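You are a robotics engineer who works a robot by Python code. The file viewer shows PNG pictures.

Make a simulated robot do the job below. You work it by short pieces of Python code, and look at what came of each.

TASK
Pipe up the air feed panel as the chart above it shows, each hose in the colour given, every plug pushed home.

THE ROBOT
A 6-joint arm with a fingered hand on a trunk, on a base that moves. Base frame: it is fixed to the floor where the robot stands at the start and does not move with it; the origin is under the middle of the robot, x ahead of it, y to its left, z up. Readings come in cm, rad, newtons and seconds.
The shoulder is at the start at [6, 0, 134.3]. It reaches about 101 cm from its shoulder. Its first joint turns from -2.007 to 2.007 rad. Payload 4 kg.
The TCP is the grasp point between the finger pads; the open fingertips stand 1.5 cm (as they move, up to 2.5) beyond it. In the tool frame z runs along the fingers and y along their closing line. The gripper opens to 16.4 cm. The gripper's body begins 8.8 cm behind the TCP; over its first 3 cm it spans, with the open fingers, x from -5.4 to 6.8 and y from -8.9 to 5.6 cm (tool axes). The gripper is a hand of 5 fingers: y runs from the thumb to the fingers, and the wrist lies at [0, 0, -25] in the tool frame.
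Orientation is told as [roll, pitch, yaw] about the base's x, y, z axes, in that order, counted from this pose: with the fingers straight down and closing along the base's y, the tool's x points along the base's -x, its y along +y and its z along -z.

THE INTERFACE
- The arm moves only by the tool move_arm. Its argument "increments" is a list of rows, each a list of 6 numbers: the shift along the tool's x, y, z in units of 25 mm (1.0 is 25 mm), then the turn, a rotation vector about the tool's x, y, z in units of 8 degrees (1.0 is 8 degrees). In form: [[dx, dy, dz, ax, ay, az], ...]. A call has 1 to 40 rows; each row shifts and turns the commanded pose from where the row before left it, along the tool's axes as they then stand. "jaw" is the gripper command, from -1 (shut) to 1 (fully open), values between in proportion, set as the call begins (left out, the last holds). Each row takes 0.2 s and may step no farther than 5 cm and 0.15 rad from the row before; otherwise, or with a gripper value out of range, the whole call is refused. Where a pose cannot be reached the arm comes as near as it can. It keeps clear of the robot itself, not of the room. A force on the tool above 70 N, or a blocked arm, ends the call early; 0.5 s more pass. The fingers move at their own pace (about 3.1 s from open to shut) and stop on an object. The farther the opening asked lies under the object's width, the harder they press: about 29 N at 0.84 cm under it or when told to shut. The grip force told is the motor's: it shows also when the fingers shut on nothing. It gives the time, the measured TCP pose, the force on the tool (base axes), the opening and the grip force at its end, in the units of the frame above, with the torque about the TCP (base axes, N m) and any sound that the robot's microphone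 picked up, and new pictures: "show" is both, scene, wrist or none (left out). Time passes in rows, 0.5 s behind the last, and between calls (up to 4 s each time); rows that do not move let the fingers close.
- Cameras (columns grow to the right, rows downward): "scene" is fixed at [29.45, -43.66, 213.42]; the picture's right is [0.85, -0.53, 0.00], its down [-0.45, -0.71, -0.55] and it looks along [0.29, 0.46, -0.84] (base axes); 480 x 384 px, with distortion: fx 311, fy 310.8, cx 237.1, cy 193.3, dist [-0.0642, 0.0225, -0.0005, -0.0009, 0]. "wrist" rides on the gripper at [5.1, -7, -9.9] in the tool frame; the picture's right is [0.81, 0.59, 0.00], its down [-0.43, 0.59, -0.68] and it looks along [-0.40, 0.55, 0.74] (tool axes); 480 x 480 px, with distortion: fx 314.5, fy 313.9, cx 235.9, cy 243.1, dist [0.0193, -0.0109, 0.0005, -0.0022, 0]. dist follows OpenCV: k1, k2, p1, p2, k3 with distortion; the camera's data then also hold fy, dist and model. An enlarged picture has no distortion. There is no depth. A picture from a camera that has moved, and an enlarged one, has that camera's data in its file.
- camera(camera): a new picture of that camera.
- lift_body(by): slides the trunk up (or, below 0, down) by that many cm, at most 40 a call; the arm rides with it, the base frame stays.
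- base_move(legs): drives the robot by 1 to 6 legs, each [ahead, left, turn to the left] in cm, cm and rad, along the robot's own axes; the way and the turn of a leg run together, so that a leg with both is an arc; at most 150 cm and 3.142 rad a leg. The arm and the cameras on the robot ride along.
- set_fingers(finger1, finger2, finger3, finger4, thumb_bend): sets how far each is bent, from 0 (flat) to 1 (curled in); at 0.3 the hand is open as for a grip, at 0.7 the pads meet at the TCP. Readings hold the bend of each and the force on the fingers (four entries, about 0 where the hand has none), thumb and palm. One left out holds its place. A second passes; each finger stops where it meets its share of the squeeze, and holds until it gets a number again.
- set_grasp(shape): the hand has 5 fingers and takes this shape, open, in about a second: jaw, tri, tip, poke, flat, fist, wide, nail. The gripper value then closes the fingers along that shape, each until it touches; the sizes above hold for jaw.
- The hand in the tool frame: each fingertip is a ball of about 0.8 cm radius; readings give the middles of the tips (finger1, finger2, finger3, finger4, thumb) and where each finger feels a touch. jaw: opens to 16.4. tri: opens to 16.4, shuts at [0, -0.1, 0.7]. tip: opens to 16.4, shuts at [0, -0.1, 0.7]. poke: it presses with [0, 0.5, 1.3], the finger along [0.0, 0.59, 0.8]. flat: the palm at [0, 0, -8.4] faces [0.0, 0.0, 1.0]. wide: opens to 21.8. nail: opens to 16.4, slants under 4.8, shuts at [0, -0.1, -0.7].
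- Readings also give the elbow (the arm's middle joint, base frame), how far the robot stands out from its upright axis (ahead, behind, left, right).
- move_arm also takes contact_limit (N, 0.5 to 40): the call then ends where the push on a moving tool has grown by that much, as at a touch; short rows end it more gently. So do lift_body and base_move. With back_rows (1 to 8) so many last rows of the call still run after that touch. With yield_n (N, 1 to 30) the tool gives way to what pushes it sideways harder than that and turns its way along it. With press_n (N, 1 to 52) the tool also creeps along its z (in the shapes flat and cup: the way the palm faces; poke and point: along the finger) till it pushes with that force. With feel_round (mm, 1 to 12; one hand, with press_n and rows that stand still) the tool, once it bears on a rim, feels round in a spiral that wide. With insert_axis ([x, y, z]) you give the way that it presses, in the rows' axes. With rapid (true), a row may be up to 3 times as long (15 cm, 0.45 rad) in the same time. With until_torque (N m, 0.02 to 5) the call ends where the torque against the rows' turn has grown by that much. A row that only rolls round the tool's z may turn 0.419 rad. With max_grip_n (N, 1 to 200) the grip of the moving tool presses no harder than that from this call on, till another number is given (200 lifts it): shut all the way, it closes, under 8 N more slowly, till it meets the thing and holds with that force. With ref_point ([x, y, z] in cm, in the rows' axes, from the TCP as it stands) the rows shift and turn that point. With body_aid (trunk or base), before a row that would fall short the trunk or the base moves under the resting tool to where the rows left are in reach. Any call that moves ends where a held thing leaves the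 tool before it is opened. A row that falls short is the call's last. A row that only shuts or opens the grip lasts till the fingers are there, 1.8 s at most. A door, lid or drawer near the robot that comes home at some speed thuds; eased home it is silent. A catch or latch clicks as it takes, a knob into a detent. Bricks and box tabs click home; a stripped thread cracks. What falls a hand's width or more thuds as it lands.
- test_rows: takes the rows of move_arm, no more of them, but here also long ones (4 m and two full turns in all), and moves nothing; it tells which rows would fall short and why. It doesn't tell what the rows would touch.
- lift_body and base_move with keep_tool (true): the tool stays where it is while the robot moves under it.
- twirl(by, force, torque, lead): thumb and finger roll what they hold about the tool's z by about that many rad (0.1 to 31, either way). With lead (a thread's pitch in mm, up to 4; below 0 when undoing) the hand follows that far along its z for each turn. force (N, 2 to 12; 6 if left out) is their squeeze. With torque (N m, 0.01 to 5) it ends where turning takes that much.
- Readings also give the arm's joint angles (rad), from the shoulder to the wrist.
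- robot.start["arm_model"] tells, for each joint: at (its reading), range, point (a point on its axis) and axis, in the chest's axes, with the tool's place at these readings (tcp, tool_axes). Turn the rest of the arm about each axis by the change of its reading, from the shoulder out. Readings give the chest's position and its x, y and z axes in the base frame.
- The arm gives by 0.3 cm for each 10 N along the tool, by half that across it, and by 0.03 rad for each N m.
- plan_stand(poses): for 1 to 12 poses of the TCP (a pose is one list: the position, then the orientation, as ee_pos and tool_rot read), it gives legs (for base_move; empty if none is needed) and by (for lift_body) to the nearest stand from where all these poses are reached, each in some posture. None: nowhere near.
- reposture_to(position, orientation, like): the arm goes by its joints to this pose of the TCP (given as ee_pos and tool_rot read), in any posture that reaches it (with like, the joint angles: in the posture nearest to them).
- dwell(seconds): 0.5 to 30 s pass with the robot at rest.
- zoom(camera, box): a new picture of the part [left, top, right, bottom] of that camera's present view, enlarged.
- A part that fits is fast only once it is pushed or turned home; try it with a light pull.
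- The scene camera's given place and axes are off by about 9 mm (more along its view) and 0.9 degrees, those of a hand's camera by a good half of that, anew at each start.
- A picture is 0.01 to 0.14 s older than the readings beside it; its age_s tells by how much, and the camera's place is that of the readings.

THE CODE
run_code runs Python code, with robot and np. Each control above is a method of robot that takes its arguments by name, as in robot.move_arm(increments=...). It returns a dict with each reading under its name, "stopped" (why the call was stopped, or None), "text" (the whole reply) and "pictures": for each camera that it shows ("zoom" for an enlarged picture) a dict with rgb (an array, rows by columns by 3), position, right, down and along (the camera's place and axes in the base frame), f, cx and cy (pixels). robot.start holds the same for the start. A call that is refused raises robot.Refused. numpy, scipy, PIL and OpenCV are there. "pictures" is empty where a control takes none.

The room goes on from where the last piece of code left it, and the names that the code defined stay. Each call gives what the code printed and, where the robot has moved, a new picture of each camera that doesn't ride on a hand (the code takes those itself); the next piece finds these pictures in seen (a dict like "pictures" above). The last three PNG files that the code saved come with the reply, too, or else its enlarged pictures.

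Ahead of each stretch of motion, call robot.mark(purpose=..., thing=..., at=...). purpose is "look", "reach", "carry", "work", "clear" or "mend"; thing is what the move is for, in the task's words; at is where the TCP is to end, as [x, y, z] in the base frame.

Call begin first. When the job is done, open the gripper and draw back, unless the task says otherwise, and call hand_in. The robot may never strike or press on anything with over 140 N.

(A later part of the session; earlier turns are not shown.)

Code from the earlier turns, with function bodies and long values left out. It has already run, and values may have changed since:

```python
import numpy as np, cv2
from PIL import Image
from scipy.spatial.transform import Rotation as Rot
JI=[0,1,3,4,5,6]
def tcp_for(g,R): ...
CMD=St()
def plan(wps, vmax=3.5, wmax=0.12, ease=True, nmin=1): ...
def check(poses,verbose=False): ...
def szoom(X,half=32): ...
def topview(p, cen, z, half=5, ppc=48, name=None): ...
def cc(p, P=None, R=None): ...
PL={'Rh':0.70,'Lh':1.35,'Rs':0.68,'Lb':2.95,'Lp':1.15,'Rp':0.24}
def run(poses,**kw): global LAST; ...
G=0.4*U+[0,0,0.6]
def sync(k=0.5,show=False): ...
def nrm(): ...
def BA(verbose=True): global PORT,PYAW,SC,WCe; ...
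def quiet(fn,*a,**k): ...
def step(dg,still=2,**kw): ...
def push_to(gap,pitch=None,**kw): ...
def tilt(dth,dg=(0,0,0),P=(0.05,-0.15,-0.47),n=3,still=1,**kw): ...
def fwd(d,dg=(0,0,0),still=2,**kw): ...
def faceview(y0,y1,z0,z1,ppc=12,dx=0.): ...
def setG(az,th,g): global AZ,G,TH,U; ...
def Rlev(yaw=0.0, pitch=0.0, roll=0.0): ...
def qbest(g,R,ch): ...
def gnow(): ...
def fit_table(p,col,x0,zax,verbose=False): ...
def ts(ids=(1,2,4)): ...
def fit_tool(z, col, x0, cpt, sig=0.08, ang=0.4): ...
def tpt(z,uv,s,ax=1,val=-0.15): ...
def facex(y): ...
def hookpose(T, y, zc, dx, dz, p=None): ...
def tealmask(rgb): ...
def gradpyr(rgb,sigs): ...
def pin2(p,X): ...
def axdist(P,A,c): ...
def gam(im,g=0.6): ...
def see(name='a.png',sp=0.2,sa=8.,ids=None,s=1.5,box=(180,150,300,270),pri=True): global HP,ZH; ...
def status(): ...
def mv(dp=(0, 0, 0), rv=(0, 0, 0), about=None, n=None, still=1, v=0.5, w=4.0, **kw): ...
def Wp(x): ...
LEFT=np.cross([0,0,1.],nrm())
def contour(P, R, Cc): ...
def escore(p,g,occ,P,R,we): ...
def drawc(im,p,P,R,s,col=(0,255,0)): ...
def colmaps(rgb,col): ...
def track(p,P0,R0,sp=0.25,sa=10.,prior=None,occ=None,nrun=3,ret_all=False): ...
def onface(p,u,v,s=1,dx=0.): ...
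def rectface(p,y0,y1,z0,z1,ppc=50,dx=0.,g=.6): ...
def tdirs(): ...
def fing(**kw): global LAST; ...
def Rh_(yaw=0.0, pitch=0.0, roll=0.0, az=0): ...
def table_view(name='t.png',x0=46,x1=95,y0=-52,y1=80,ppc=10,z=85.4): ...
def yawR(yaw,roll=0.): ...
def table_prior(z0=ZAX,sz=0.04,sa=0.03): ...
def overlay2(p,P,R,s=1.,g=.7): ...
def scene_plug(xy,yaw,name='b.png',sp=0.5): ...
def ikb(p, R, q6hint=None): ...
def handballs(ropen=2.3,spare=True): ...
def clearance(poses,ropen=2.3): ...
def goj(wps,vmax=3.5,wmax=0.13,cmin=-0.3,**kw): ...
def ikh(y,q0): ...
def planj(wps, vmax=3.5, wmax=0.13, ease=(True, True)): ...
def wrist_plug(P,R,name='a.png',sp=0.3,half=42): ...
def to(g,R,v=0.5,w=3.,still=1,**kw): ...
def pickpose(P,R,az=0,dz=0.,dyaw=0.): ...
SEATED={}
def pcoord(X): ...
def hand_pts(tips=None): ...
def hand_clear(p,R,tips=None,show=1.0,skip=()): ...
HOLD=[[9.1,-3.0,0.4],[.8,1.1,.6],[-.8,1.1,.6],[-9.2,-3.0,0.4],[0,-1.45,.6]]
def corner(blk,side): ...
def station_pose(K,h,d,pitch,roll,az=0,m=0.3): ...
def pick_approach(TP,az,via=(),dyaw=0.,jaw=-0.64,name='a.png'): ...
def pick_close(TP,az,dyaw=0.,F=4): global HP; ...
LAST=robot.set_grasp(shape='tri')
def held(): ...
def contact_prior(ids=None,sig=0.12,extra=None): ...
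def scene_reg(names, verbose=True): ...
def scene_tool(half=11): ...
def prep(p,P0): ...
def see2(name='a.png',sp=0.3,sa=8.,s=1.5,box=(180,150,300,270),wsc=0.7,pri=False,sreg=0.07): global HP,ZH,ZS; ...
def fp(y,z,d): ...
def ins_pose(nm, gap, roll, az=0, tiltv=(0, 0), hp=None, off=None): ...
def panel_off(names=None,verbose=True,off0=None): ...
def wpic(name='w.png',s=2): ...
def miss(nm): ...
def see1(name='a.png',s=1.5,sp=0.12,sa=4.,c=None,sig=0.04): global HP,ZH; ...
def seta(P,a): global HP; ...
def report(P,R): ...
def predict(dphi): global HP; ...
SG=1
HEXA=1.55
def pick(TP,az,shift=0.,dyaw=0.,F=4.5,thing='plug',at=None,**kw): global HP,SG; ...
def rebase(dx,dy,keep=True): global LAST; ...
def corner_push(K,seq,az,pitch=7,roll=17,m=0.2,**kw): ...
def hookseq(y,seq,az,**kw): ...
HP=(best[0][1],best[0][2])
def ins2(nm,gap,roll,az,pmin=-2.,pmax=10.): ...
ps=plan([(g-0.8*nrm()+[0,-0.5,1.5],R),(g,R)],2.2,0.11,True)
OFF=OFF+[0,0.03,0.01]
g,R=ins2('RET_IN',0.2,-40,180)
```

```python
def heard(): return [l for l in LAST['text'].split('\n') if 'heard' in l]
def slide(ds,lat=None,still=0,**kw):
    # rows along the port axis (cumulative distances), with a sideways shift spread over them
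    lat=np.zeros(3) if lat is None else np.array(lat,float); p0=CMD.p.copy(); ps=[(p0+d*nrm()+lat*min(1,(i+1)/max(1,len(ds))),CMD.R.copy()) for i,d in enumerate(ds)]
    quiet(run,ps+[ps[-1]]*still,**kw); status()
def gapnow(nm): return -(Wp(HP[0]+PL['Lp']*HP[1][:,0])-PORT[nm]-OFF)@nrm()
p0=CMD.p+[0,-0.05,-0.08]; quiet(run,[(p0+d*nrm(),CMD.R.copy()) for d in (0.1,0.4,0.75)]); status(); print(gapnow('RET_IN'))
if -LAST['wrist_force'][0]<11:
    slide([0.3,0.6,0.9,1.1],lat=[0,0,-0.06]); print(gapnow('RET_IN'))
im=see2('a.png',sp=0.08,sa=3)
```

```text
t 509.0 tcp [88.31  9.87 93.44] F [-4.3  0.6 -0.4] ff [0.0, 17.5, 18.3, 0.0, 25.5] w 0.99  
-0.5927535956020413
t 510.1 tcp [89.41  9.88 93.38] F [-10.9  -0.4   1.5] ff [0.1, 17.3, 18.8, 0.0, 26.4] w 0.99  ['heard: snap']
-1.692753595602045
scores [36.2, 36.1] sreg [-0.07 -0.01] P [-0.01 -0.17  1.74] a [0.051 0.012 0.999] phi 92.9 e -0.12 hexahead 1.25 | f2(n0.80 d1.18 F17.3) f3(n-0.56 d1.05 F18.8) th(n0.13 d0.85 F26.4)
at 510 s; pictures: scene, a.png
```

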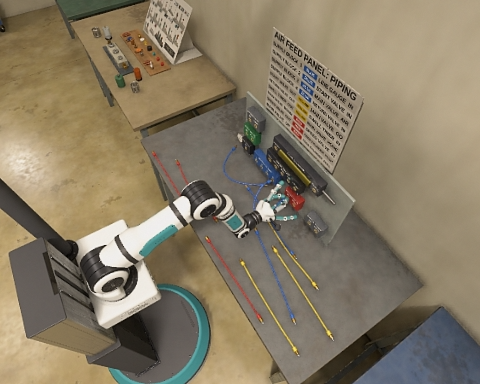

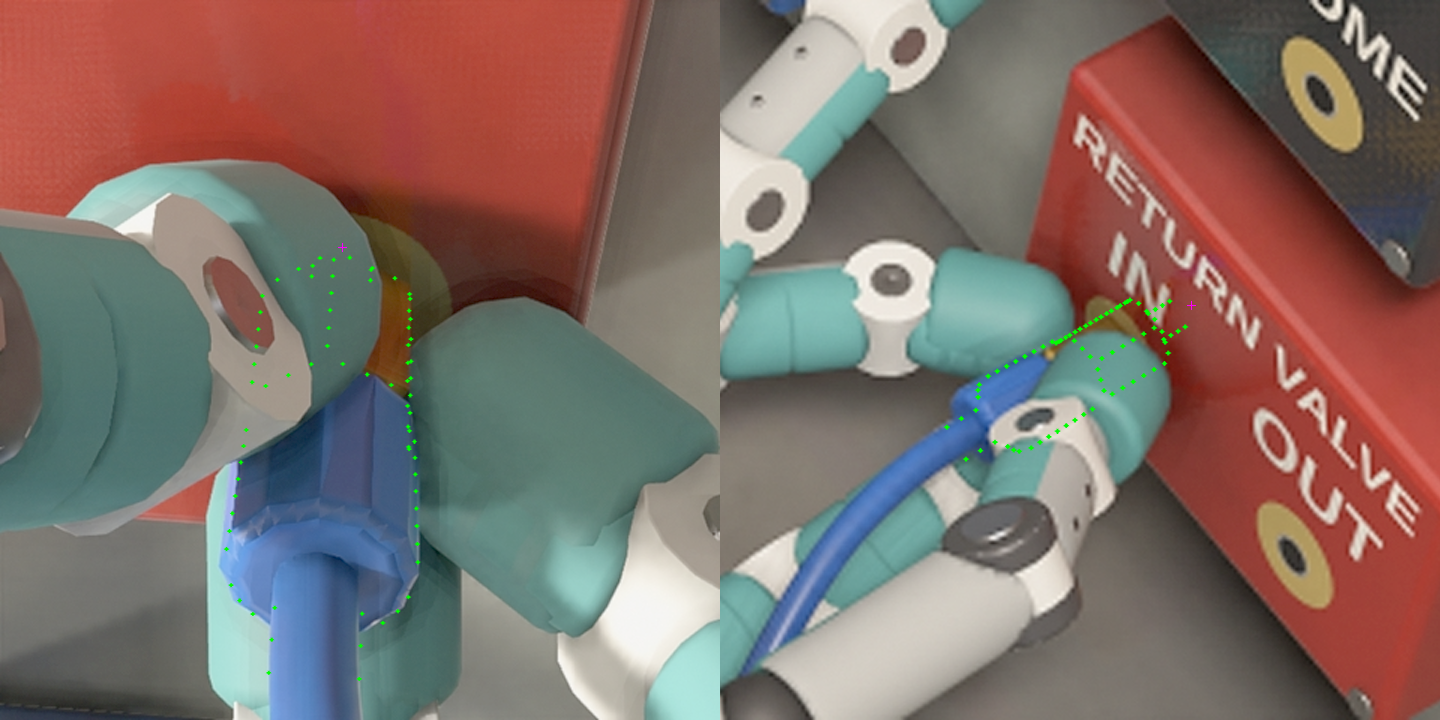

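```python
slide([0.12,-0.3,-0.75]); print(LAST['wrist_force'])
Image.fromarray(gam(cv2.resize(szoom(gnow(),10)['rgb'],None,fx=1.5,fy=1.5),.8)).save('b.png')
im=table_view('t.png')
```

```text
t 510.9 tcp [88.66  9.87 93.38] F [ 1.3 -0.1 -1.3] ff [0.0, 16.8, 17.2, 0.1, 23.5] w 0.98  
[1.3, -0.1, -1.3]
at 511 s; pictures: scene, b.png, t.png
```

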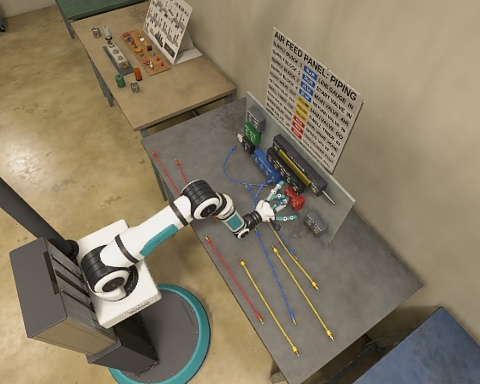

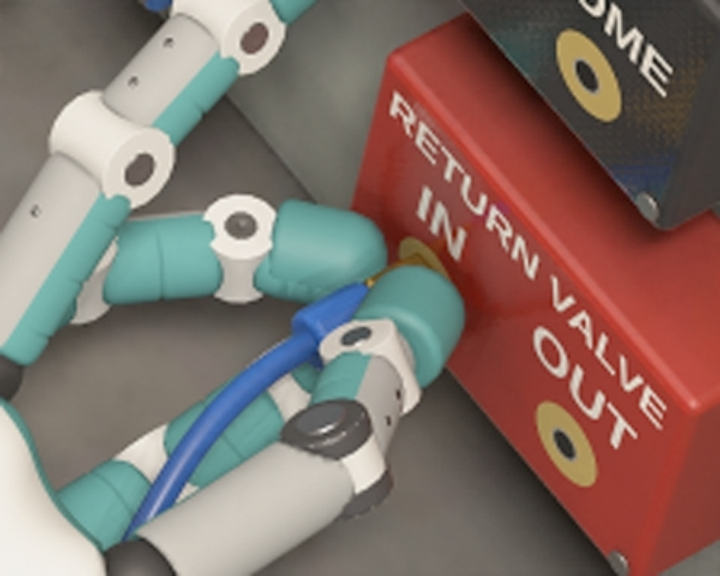

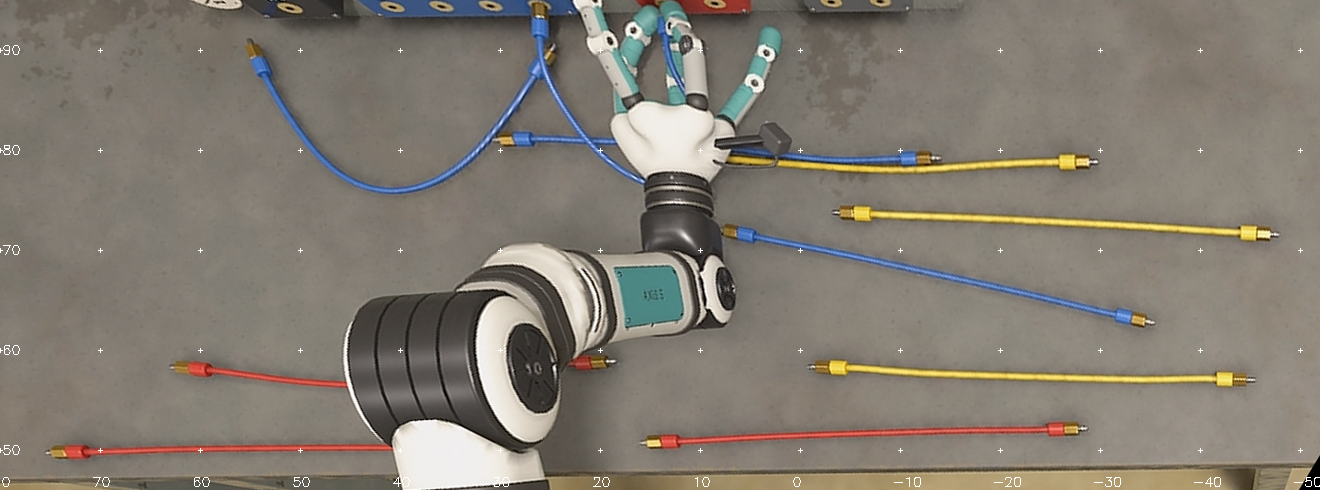

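```python
slide([-0.25]); Fp=LAST['wrist_force'][0]
if Fp>2.5:
    SEATED['RET_IN']='blue'
    robot.mark(purpose='clear',thing='blue hose plug',at=list(map(float,CMD.p-7*nrm()+[0,0,2])))
    slide([0.15],still=1,jaw=-0.62); tdirs()
    R1=Rot.from_rotvec(np.radians(4)*LEFT).as_matrix()@CMD.R; R2=Rot.from_rotvec(np.radians(14)*LEFT).as_matrix()@CMD.R; g0=gnow()
    ps=plan([(g0-3.8*nrm(),R1),(g0-7*nrm()+[0,0,1.5],R2)],1.6,0.08,True); check(ps); quiet(run,ps); status()
im=table_view('t.png'); wpic('w.png')
Image.fromarray(gam(cv2.resize(szoom(gnow()+[0,4,-3],36)['rgb'],None,fx=2,fy=2),.8)).save('b.png')
```

```text
t 511.3 tcp [88.41  9.87 93.38] F [ 7.4 -1.4 -0.3] ff [0.0, 15.7, 15.6, 0.0, 22.1] w 0.93  
t 512.2 tcp [88.56  9.87 93.38] F [ 0.3  0.  -0.4] ff [0.1, 0.4, 0.1, 0.0, 0.5] w 1.37  
    f2 [0.99 0.96 0.61]>None | f3 [-0.69  1.04  0.46]>None | th [-0.05 -1.35  0.51]>[0.07 0.52 0.02]
rows 7 margin 6 deg, max dq 0.08, min|q5| 65, end q [  -4.   55.  112.    0.  -65. -129.]
t 514.2 tcp [81.54  9.78 95.04] F [-1.1  0.9 -0.2] ff [0.0, 0.1, 0.0, 0.0, 0.1] w 3.23  ['heard: pop']
at 514 s; pictures: scene, t.png, w.png, b.png
```

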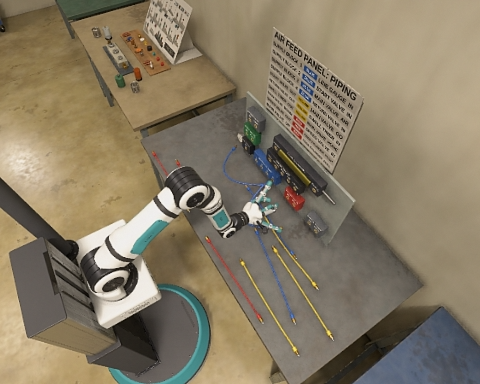

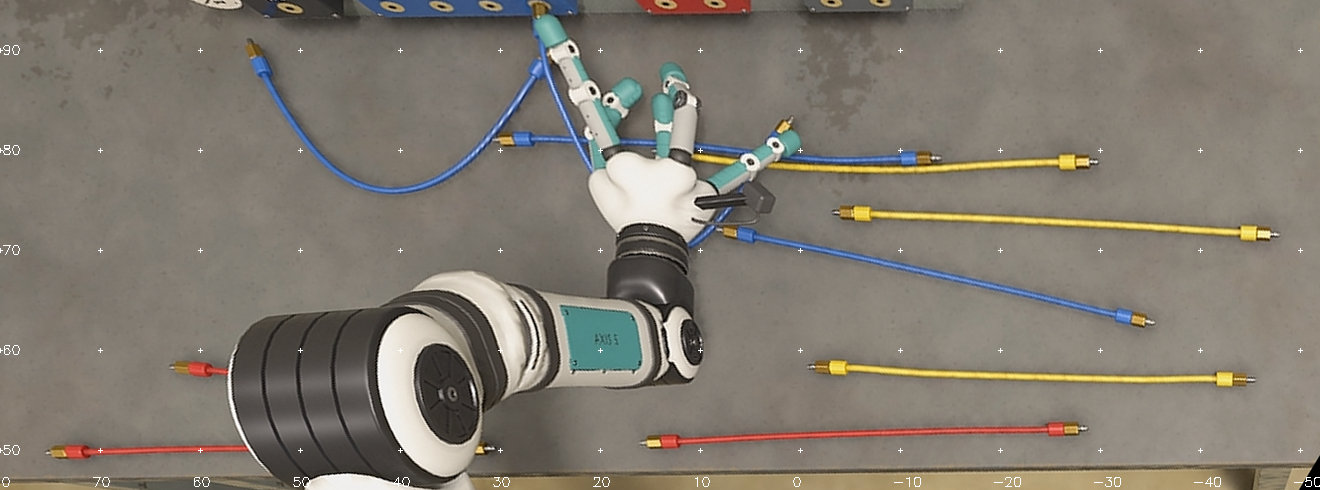

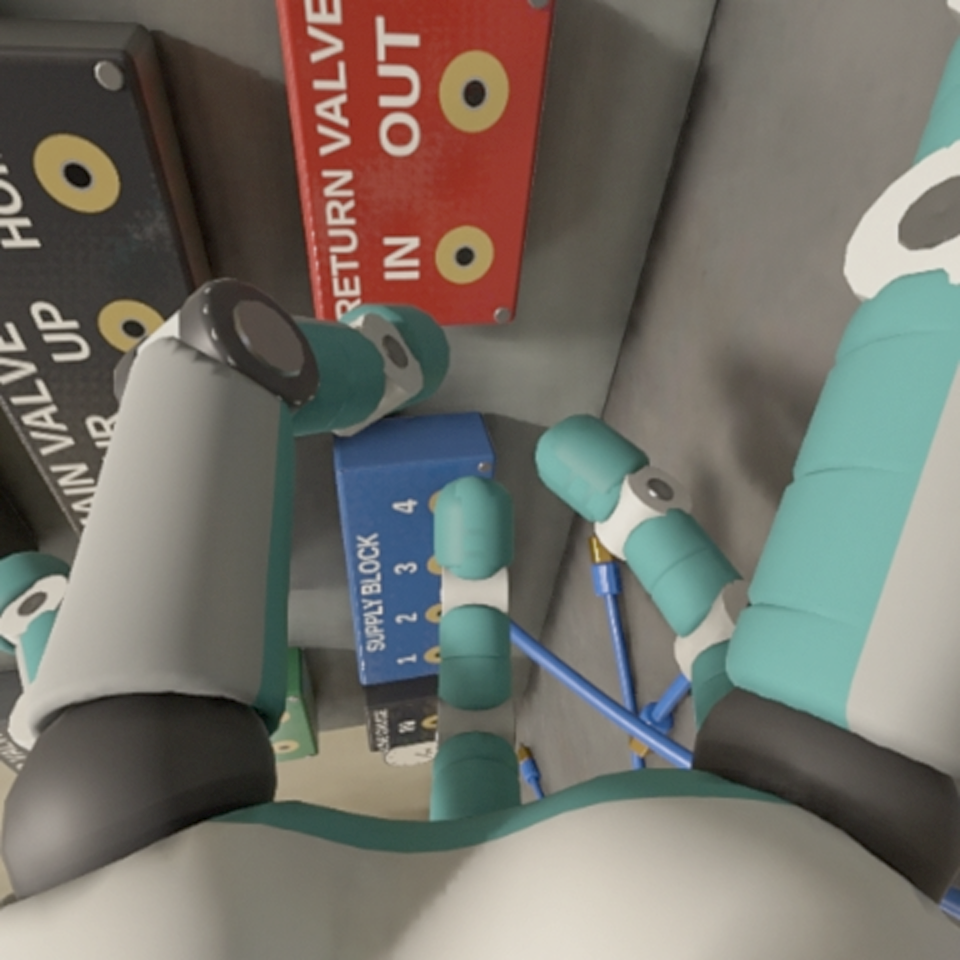

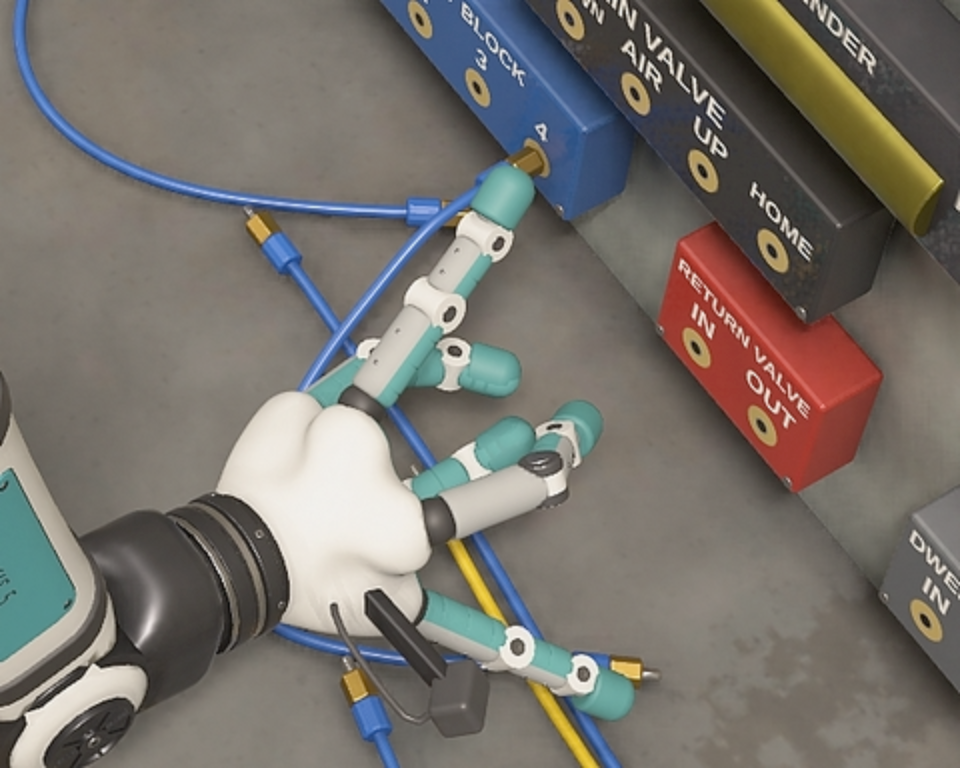

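```python
del SEATED['RET_IN']
print(LAST['text'])
Image.fromarray(gam(cv2.resize(szoom(np.array([79,3,85.7]),16)['rgb'],None,fx=2,fy=2,interpolation=cv2.INTER_CUBIC),.8)).save('b.png')
im=table_view('t.png',x0=62,x1=95,y0=-20,y1=32,ppc=22)
```

```text
clock: 514.2
ee_pos: [81.25, 9.86, 95.16]
tool_rot: [-1.257, -0.859, 1.392]
wrist_force: [-1.1, 0.9, -0.2]
torque: [-0.02, -0.01, -0.01]
grip_width: 3.23
gripper_force: 0.1
shape: tri
bend: [0.0, 0.62, 0.63, 0.03, 0.62]
finger forces: [0.0, 0.1, 0.0, 0.0, 0.1, 0.1]
fingertips: [[11.29, -3.66, -1.03], [1.33, 1.89, 0.71], [-1.35, 1.89, 0.62], [-11.0, -3.52, -0.83], [0.04, -2.44, 0.56]]
joint angles: [-0.075, 0.956, 0.0, 1.965, 0.014, -1.15, -2.26]
elbow: [43.86, 7.5, 139.0]
joints allow a turn about the tool's z of: [5.236, -0.698]
trunk travel left (down, up): [-74.6, 24.4]
robot x, y, heading: [6.88, 4.92, 0.002]
stands out: [76.5, 31.9, 31.1, 31.3]
chest position: [7.32, 5.05, 121.75]
chest axes: [[1.0, 0.0004, -0.0019], [-0.0005, 1.0, -0.001], [0.0019, 0.001, 1.0]]
heard: pop
at 514 s; pictures: b.png, t.png
```

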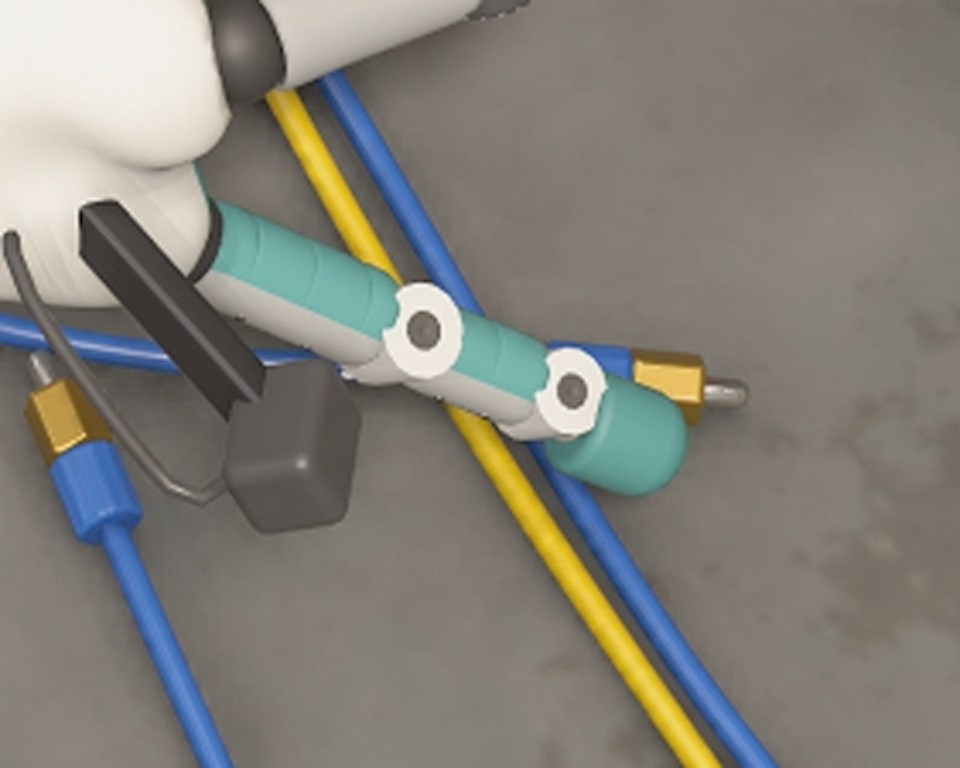

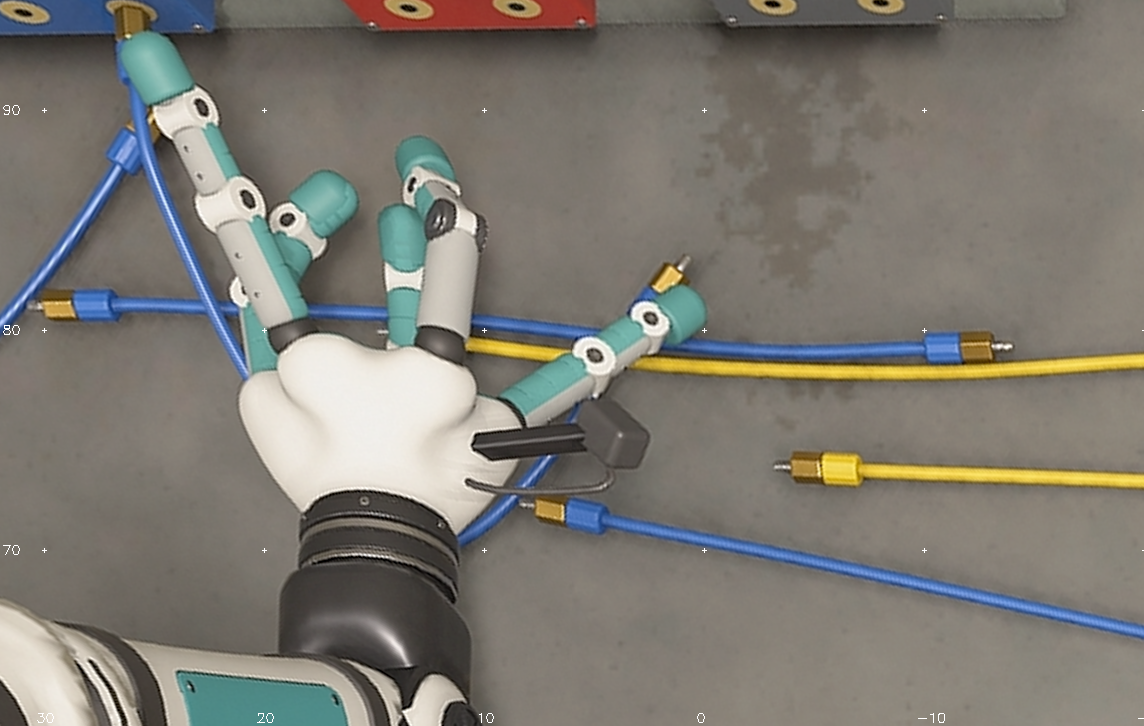

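```python
COL='blue'
TP=scene_plug((82.7,1.4),-35)
g,R=pickpose(*TP,180,3.2)
print(g, np.degrees(ikb(tcp_for(g,R),R)[0][JI]).round(0), hand_clear(tcp_for(g-[0,0,3.2],R)+2.6*R[:,1]-OFF,R,None,2.5))
g0=gnow(); R1=Rot.from_rotvec(np.radians(14)*LEFT).as_matrix()@CMD.R
wps=[(g0+[-0.5,0.3,3.5],R1),(np.array([79.5,5.5,98.0]),0.6),(g+[0,0,2.5],0.97),(g,R)]
ps,m,c1,c2=planj(wps,3.0,0.13)
for p,R_ in ps: print((p+R_@G).round(1),hand_clear(p-OFF,R_,None,2))
```

```text
scene plug [82.57  1.06 85.73] yaw -36.9 score 37.5
[81.331  1.989 89.08 ] [  2.  62.  63.  -0.  55. -55.] {'f2-TABLE': -0.16, 'f3-TABLE': -0.07, 'th-TABLE': -0.01, 'wr-BARREL': 0.69, 'f4-TABLE': 1.38, 'f3-RETURN': 1.57, 'f1-TABLE': 1.58, 'f4-DWELL': 1.9, 'pa-RETURN': 2.01, 'wr-CYL': 2.2, 'wr-MAIN': 2.49}
rows 19 margin 20 end q [  2.  62.  63.  -0.  55. -55.] table 4.0 3.1 face 0.8 1.6
[82.1  9.8 95.8] {}
[81.9  9.9 97.5] {}
[81.7 10.  98.5] {}
[81.4  9.9 98.5] {}
[81.1  9.6 98.5] {}
[80.7  9.1 98.5] {}
[80.4  8.5 98.4] {}
[80.1  7.9 98.4] {'f4-MAIN': 1.87}
[79.8  7.2 98.3] {'f4-MAIN': 1.59}
[79.6  6.6 98.2] {'f4-MAIN': 1.48}
[79.5  5.9 98.1] {}
[79.5  5.3 97.9] {}
[79.8  4.6 97.4] {}
[80.2  3.7 96.5] {'f4-DWELL': 1.64}
[80.7  2.9 95.2] {'f4-DWELL': 1.0}
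[81.1  2.3 93.7] {'f4-DWELL': 1.14}
[81.3  2.  91.9] {'f4-DWELL': 1.43}
[81.3  2.  90.2] {'f4-DWELL': 1.7}
[81.3  2.  89.1] {}
at 514 s; pictures: b.png
```

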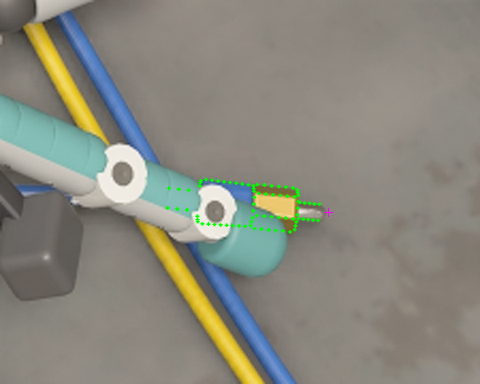

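```python
robot.mark(purpose='mend',thing='blue hose plug that came out',at=list(map(float,g)))
wps=[(g0+[-0.8,0.3,3.0],R1),(np.array([78.8,5.5,97.0]),0.55),(g+[-1.2,0.8,2.8],0.97),(g,R)]
quiet(goj,wps,3.0,0.13,jaw=-0.66); status(); sync(0.6)
TP=wrist_plug(*TP)
pc=cc(robot.camera(camera='wrist')['pictures']['wrist']); topview(pc,TP[0][:2],85.5,6,50,'t.png')
```

```text
t 518.4 tcp [81.45  2.15 89.7 ] F [-0.2  0.1 -0.6] ff [0.0, 0.0, 0.0, 0.0, 0.1] w 2.66  
wrist plug [82.36  1.01 85.74] d [-0.21 -0.05  0.01] yaw -35.2 score 24.1 meas-cmd [-0.09 -0.    0.  ]
at 518 s; pictures: scene, a.png, t.png
```

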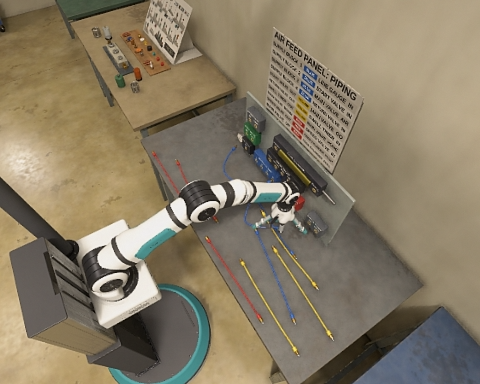

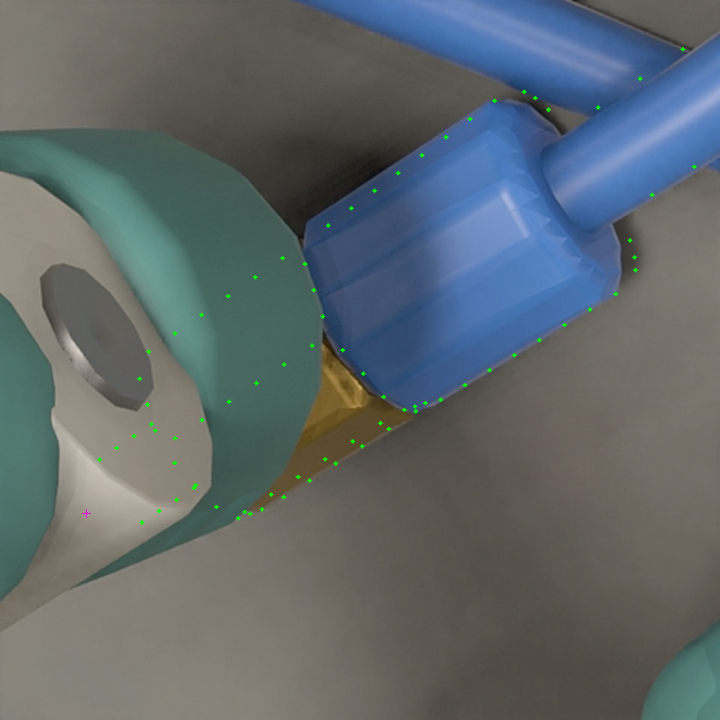

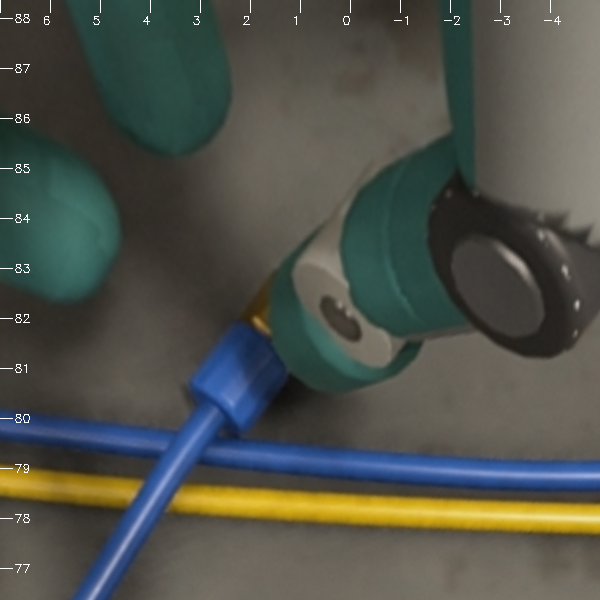

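```python
def pick2(TP,az,s0=0.,s1=0.,dyaw=0.,F=4.5,hexa=None):
    global HP,SG
    SG=1 if az==0 else -1; g,R=pickpose(*TP,az,0.,dyaw); y=R[:,1]; wps=[(g+s0*y+[0,0,0.5],R)]
    if gnow()[2]-g[2]>3.4: wps=[(g+s0*y+[0,0,2.4],R)]+wps
    quiet(run,plan(wps,1.6,0.12,False)+[(tcp_for(g+(s0+s1)/2*y+[0,0,.25],R),R),(tcp_for(g+s1*y,R),R)])
    for i in range(5):
        ff=LAST['finger forces']
        if max(ff[1],ff[2],ff[4])>0.45 or LAST['wrist_force'][2]>2.5: break
        step([0,0,-0.1],still=0)
    else: raise RuntimeError('no table')
    print('touch at %.2f'%gnow()[2],ff,LAST['wrist_force'],end=' '); tdirs()
    HP=(np.array([HEXA*SG,-0.22,0.92]),yawR(0 if az==0 else 180))
def grab(F=4.5,thing='plug',at=None):
    mv([0,0,-0.08 if LAST['wrist_force'][2]<2.5 else 0],n=1,still=1,jaw=-0.86,max_grip_n=F); tdirs()
    robot.mark(purpose='carry',thing=thing,at=None if at is None else list(map(float,at)))
    quiet(run,[(CMD.p+[0,0,z_],CMD.R.copy()) for z_ in (0.35,0.9,1.8)]); status(); tdirs(); sync(0.7)
pick2(TP,180,0.25,0.85)
pc=cc(robot.camera(camera='wrist')['pictures']['wrist'])
TP2=wrist_plug(TP[0]+0.3*CMD.R[:,1],TP[1]); print('in tool',(CMD.R.T@(TP2[0]-CMD.p)).round(2),(CMD.R.T@TP2[1][:,0]).round(2))
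wpic('w.png')
```

```text
touch at 85.78 [0.0, 0.1, 0.7, 0.1, 0.6, 0.0] [0.1, 1.0, 0.4]     f2 [1.32 1.8  0.76]>None | f3 [-1.19  1.69  0.76]>[-0.22 -0.24  0.87] | th [ 0.02 -2.25  0.65]>[-0.06 -0.04  0.95]
wrist plug [82.47  1.24 85.67] d [-0.07 -0.02 -0.07] yaw -31.9 score 39.1 meas-cmd [-0.03  0.09  0.21]
in tool [-1.5  -0.8   0.73] [-1.    0.06  0.02]
at 520 s; pictures: scene, a.png, w.png
```

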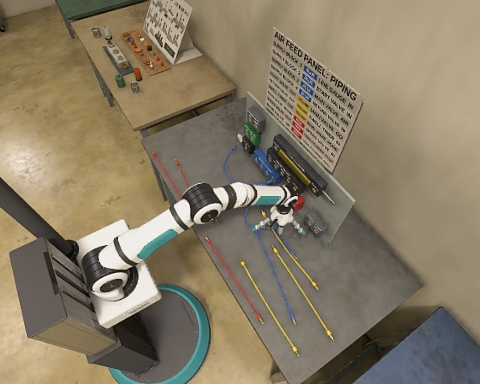

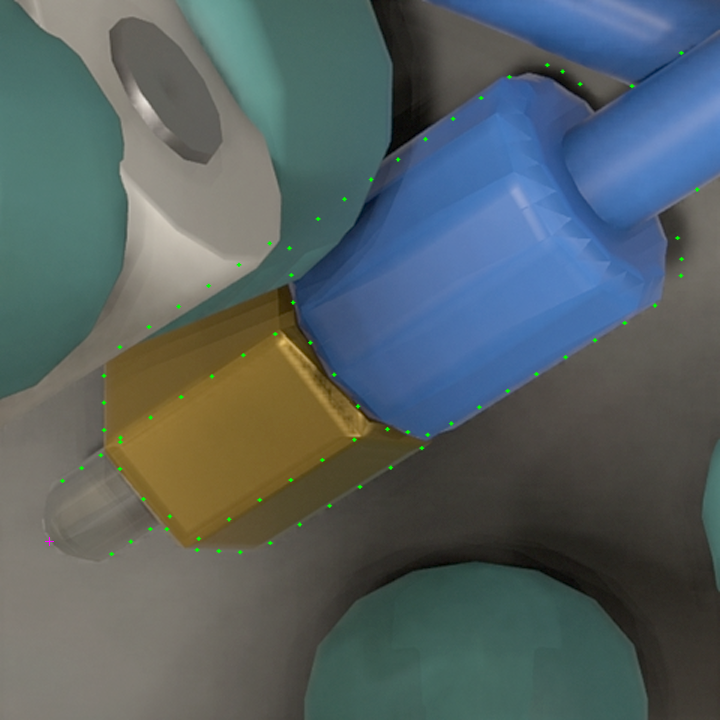

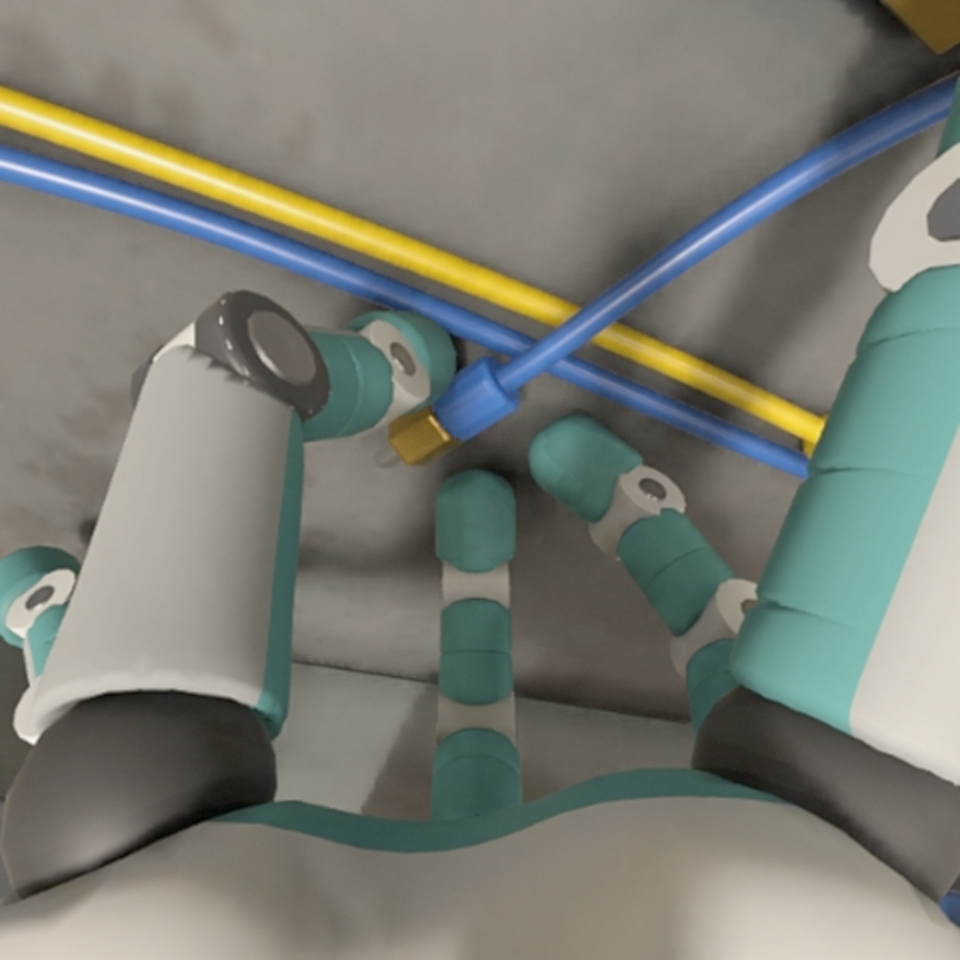

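```python
OPEN=[[11.3,-3.66,-1.03],[0.8,1.1,0.6],[-0.8,1.1,0.6],[-11.3,-3.6,-0.9],[0,-1.45,0.6]]
def pathclear(ps,show=1.0,tipss=None,skip=0,verbose=True):
    out={}
    for i,(p,R_) in enumerate(ps):
        if i<skip: continue
        for t in (tipss or (OPEN,HOLD)):
            for k,v in hand_clear(p-OFF,R_,t,show).items():
                if k not in out or v<out[k][0]: out[k]=(v,i)
    out=dict(sorted(out.items(),key=lambda kv:kv[1][0]))
    if verbose: print('clear',out)
    return min([v[0] for v in out.values()],default=show)
def preplan(wps,dz=1.72,vmax=3.5,wmax=0.14,**kw):
    # plan from the pose the hand will have after the pinch and first lift
    p0=CMD.p.copy(); CMD.p=p0+[0,0,dz]
    try: ps,m,_,_=planj(wps,vmax,wmax,ease=(False,True))
    finally: CMD.p=p0
    return ps,m,pathclear(ps,1.5,**kw)
OFF=np.array([0.05,-0.1,0.0])
K=corner('DWELL','L')+OFF; pre,Rs=station_pose(K,0.8,-2.6,7,17,180,m=0.2); print(pre)
CARRY,m,c=preplan([(np.array([80.3,1.8,93.0]),0.13),(np.array([80.,-1,98.5]),0.65),(np.array([84.,-3,100.]),0.97),(pre,Rs)])
```

```text
[88.247 -3.187 99.674]
rows 16 margin 18 end q [   9.   55.  102.  -11.  -61. -103.] table 4.2 4.3 face 1.5 0.9
clear {}
at 520 s; pictures: none, as the robot has not moved
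```

```python
grab(4.5,'blue hose plug',pre)
if held():
    quiet(run,CARRY); status(); tdirs(); sync(0.5)
    OFF=panel_off(); im=see('a.png')
```

```text
t 520.9 tcp [81.7   2.76 86.32] F [-0.2 -1.4  3.7] ff [0.0, 0.7, 2.3, 0.0, 4.3] w 1.59  
    f2 [0.79 1.07 0.55]>[-0.06 -0.53  0.08] | f3 [-0.85  1.28  0.6 ]>[-0.08 -0.6   0.48] | th [ 0.01 -1.49  0.68]>[0.02 0.27 0.46]
t 522.0 tcp [81.7   2.76 88.12] F [-0.5  0.4  0.2] ff [0.0, 1.3, 1.6, 0.0, 2.8] w 1.57  
    f2 [0.79 1.07 0.55]>[ 0.02 -0.56  0.22] | f3 [-0.85  1.28  0.6 ]>[ 0.07 -0.7   0.12] | th [ 0.01 -1.49  0.68]>[-0.06  0.56  0.2 ]
t 523.7 tcp [79.66  0.93 96.46] F [0.1 0.9 0.3] ff [0.0, 0.0, 0.0, 0.0, 0.0] w 1.37 stopped in row 7: the held thing left the tool; the commanded pose is now the measured one ['heard: thud']
    f2 [0.75 0.95 0.5 ]>None | f3 [-0.67  0.85  0.47]>None | th [ 0.01 -1.17  0.45]>None
no rings seen
scores [8.8, 8.7, 7.7] P [-1.34 -0.41  1.33] a [-0.998  0.018  0.052] phi 3.0 e 0.79 hexahead 1.40 | f2(n-0.72 d1.57 F0.0) f3(n-0.82 d1.51 F0.0) th(n-0.81 d1.09 F0.0)
at 524 s; pictures: scene, a.png
```

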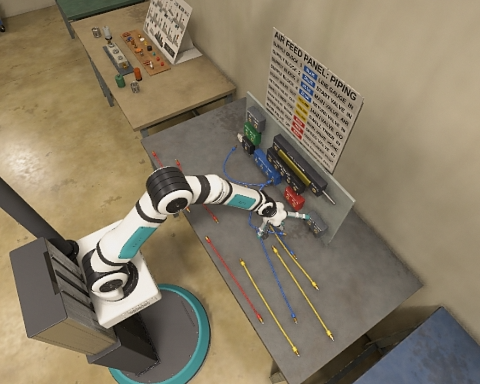

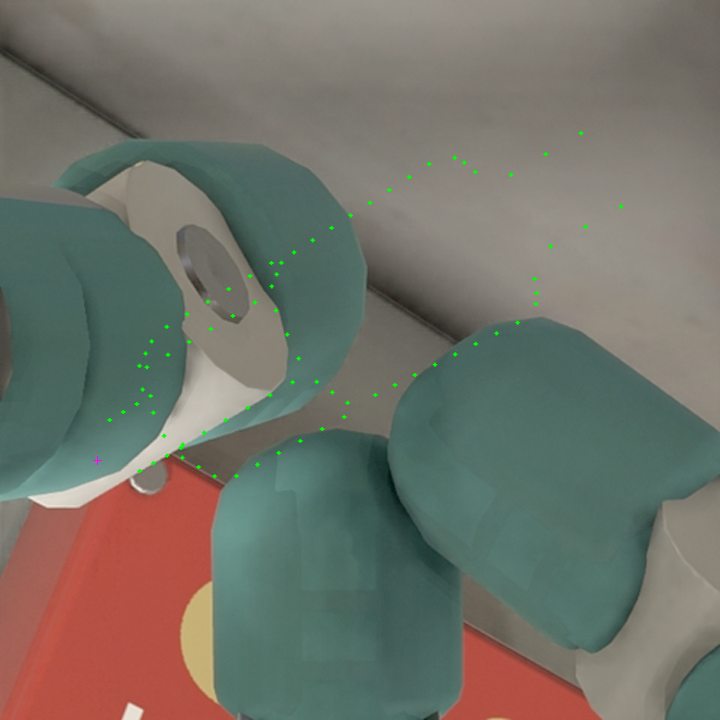

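```python
print(pick.__code__.co_filename, pick2.__code__.co_filename, ins_pose.__code__.co_filename, corner_push.__code__.co_filename)
im=table_view('t.png',x0=60,x1=95,y0=-20,y1=32,ppc=22)
Image.fromarray(gam(cv2.resize(szoom(np.array([77,5,85.7]),28)['rgb'],None,fx=2,fy=2,interpolation=cv2.INTER_CUBIC),.8)).save('b.png')
wpic('w.png')
for p,R_ in CARRY[:9]: print((p+R_@G).round(1),'pin dir',(-R_[:,0]).round(2),'f1',(p+R_@np.array(OPEN[0])).round(1))
```

```text
code212 code250 code198 code226
[80.7  2.2 90.9] pin dir [ 0.85 -0.52  0.09] f1 [69.2  5.2 91.4]
[80.3  1.8 93.1] pin dir [ 0.86 -0.47  0.19] f1 [68.6  4.  92.4]
[80.2  1.4 94.3] pin dir [ 0.87 -0.41  0.28] f1 [68.5  2.9 92.4]
[80.1  1.  95.3] pin dir [ 0.86 -0.35  0.38] f1 [68.6  1.7 92.2]
[80.1  0.6 96.2] pin dir [ 0.83 -0.28  0.47] f1 [68.9  0.5 91.9]
[80.   0.3 96.8] pin dir [ 0.8  -0.21  0.56] f1 [69.4 -0.6 91.5]
[80.  -0.1 97.4] pin dir [ 0.75 -0.15  0.65] f1 [70.  -1.8 91.1]
[80.  -0.5 97.9] pin dir [ 0.68 -0.09  0.73] f1 [70.8 -2.9 90.7]
[80.  -0.9 98.4] pin dir [ 0.61 -0.02  0.79] f1 [71.7 -4.  90.4]
at 524 s; pictures: t.png, b.png, w.png
```

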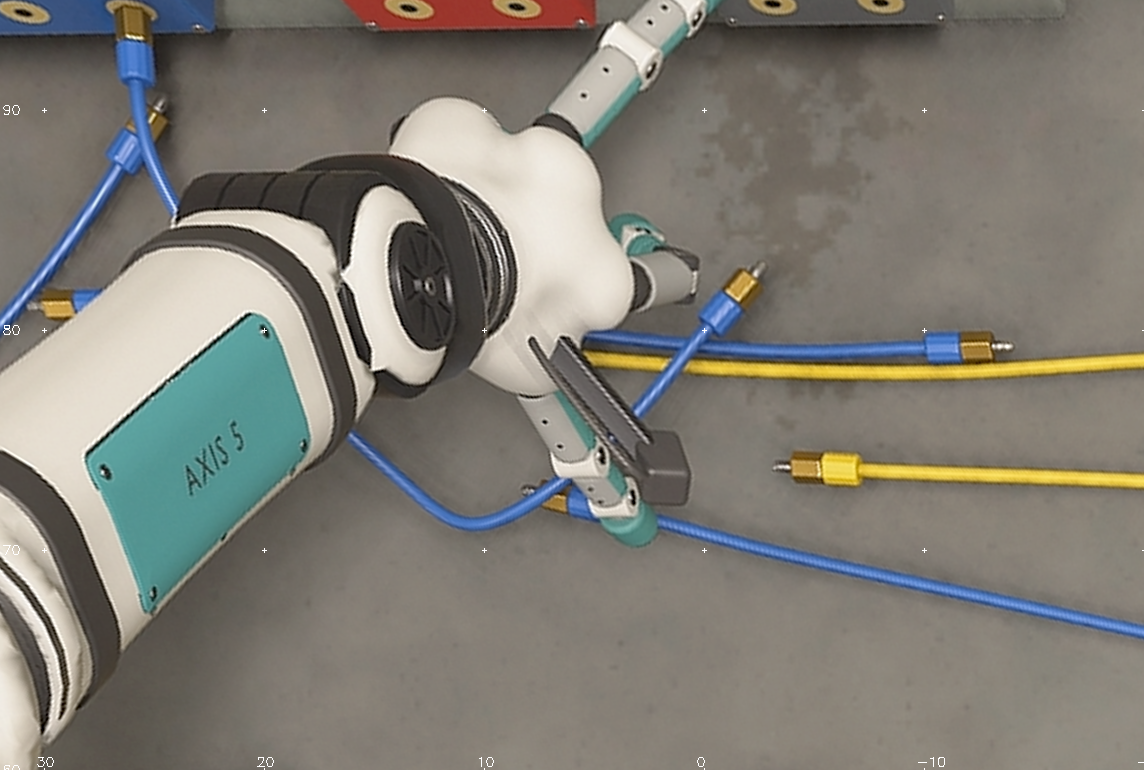

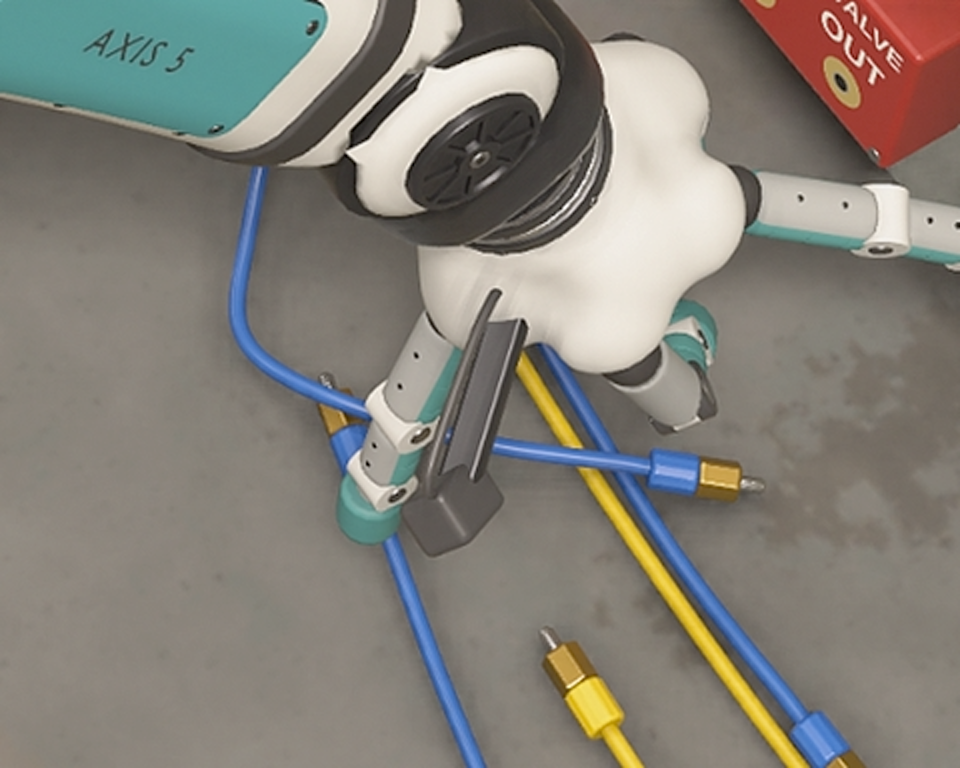

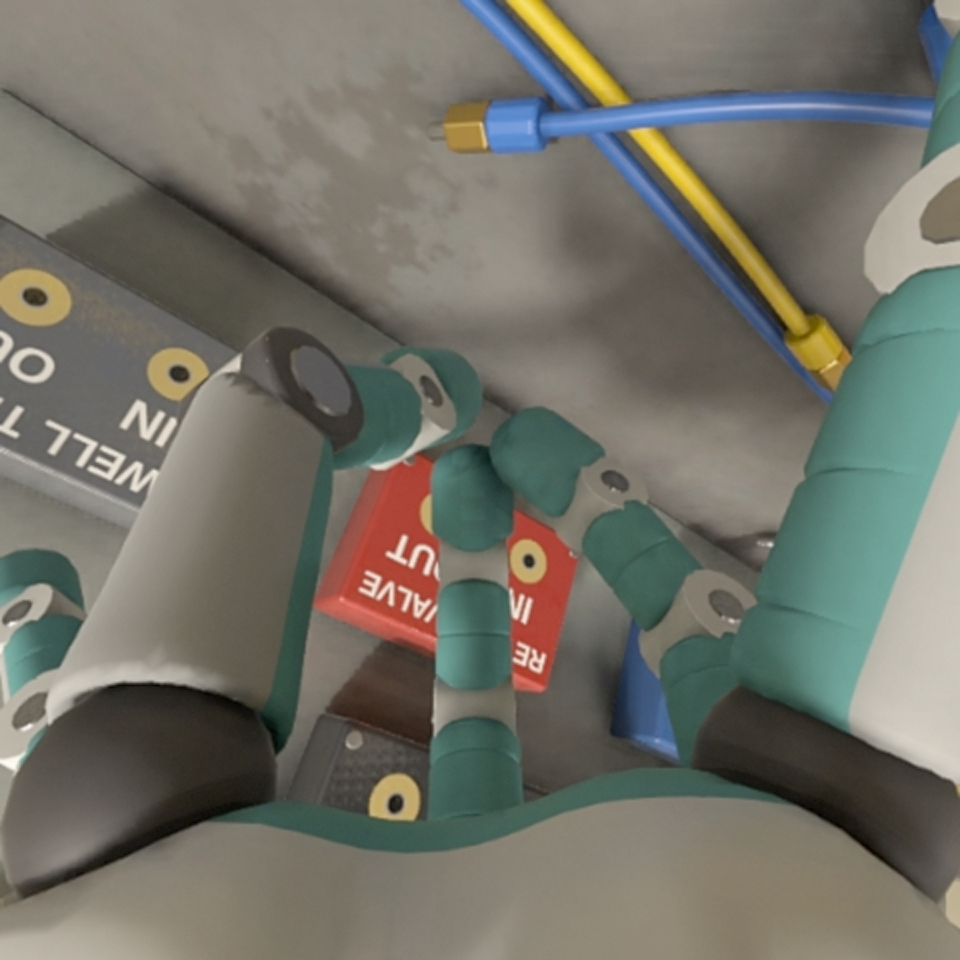

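```python
import linecache
TP=scene_plug((82.6,-2.3),-38,name=None)
g,R=pickpose(*TP,180,2.6)
robot.mark(purpose='mend',thing='blue hose plug that fell',at=list(map(float,g)))
wps=[(g+[-1.6,1.0,3.5],0.9),(g,R)]
ps,m,c1,c2=planj(wps,3.0,0.13); c=pathclear(ps,1.5)
if c>0.5 and m>0.04:
    quiet(run,ps,jaw=-0.66,max_grip_n=200); status(); sync(0.6)
    TP=wrist_plug(*TP)
    pc=cc(robot.camera(camera='wrist')['pictures']['wrist']); topview(pc,TP[0][:2]-[2,-1],85.5,7,50,'t.png'); wpic()
```

```text
scene plug [82.29 -2.29 85.69] yaw -40.0 score 56.7
rows 8 margin 27 end q [  5.  63.  63.  -0.  54. -55.] table 5.3 2.5 face 2.2 2.4
clear {}
t 525.7 tcp [81.23 -1.14 89.1 ] F [-0.8 -0.7 -0.4] ff [0.0, 0.0, 0.1, 0.1, 0.1] w 2.85  
wrist plug [82.01 -2.43 85.7 ] d [-0.28 -0.14  0.01] yaw -40.8 score 34.1 meas-cmd [-0.02 -0.04  0.2 ]
at 526 s; pictures: scene, a.png, t.png, w.png
```

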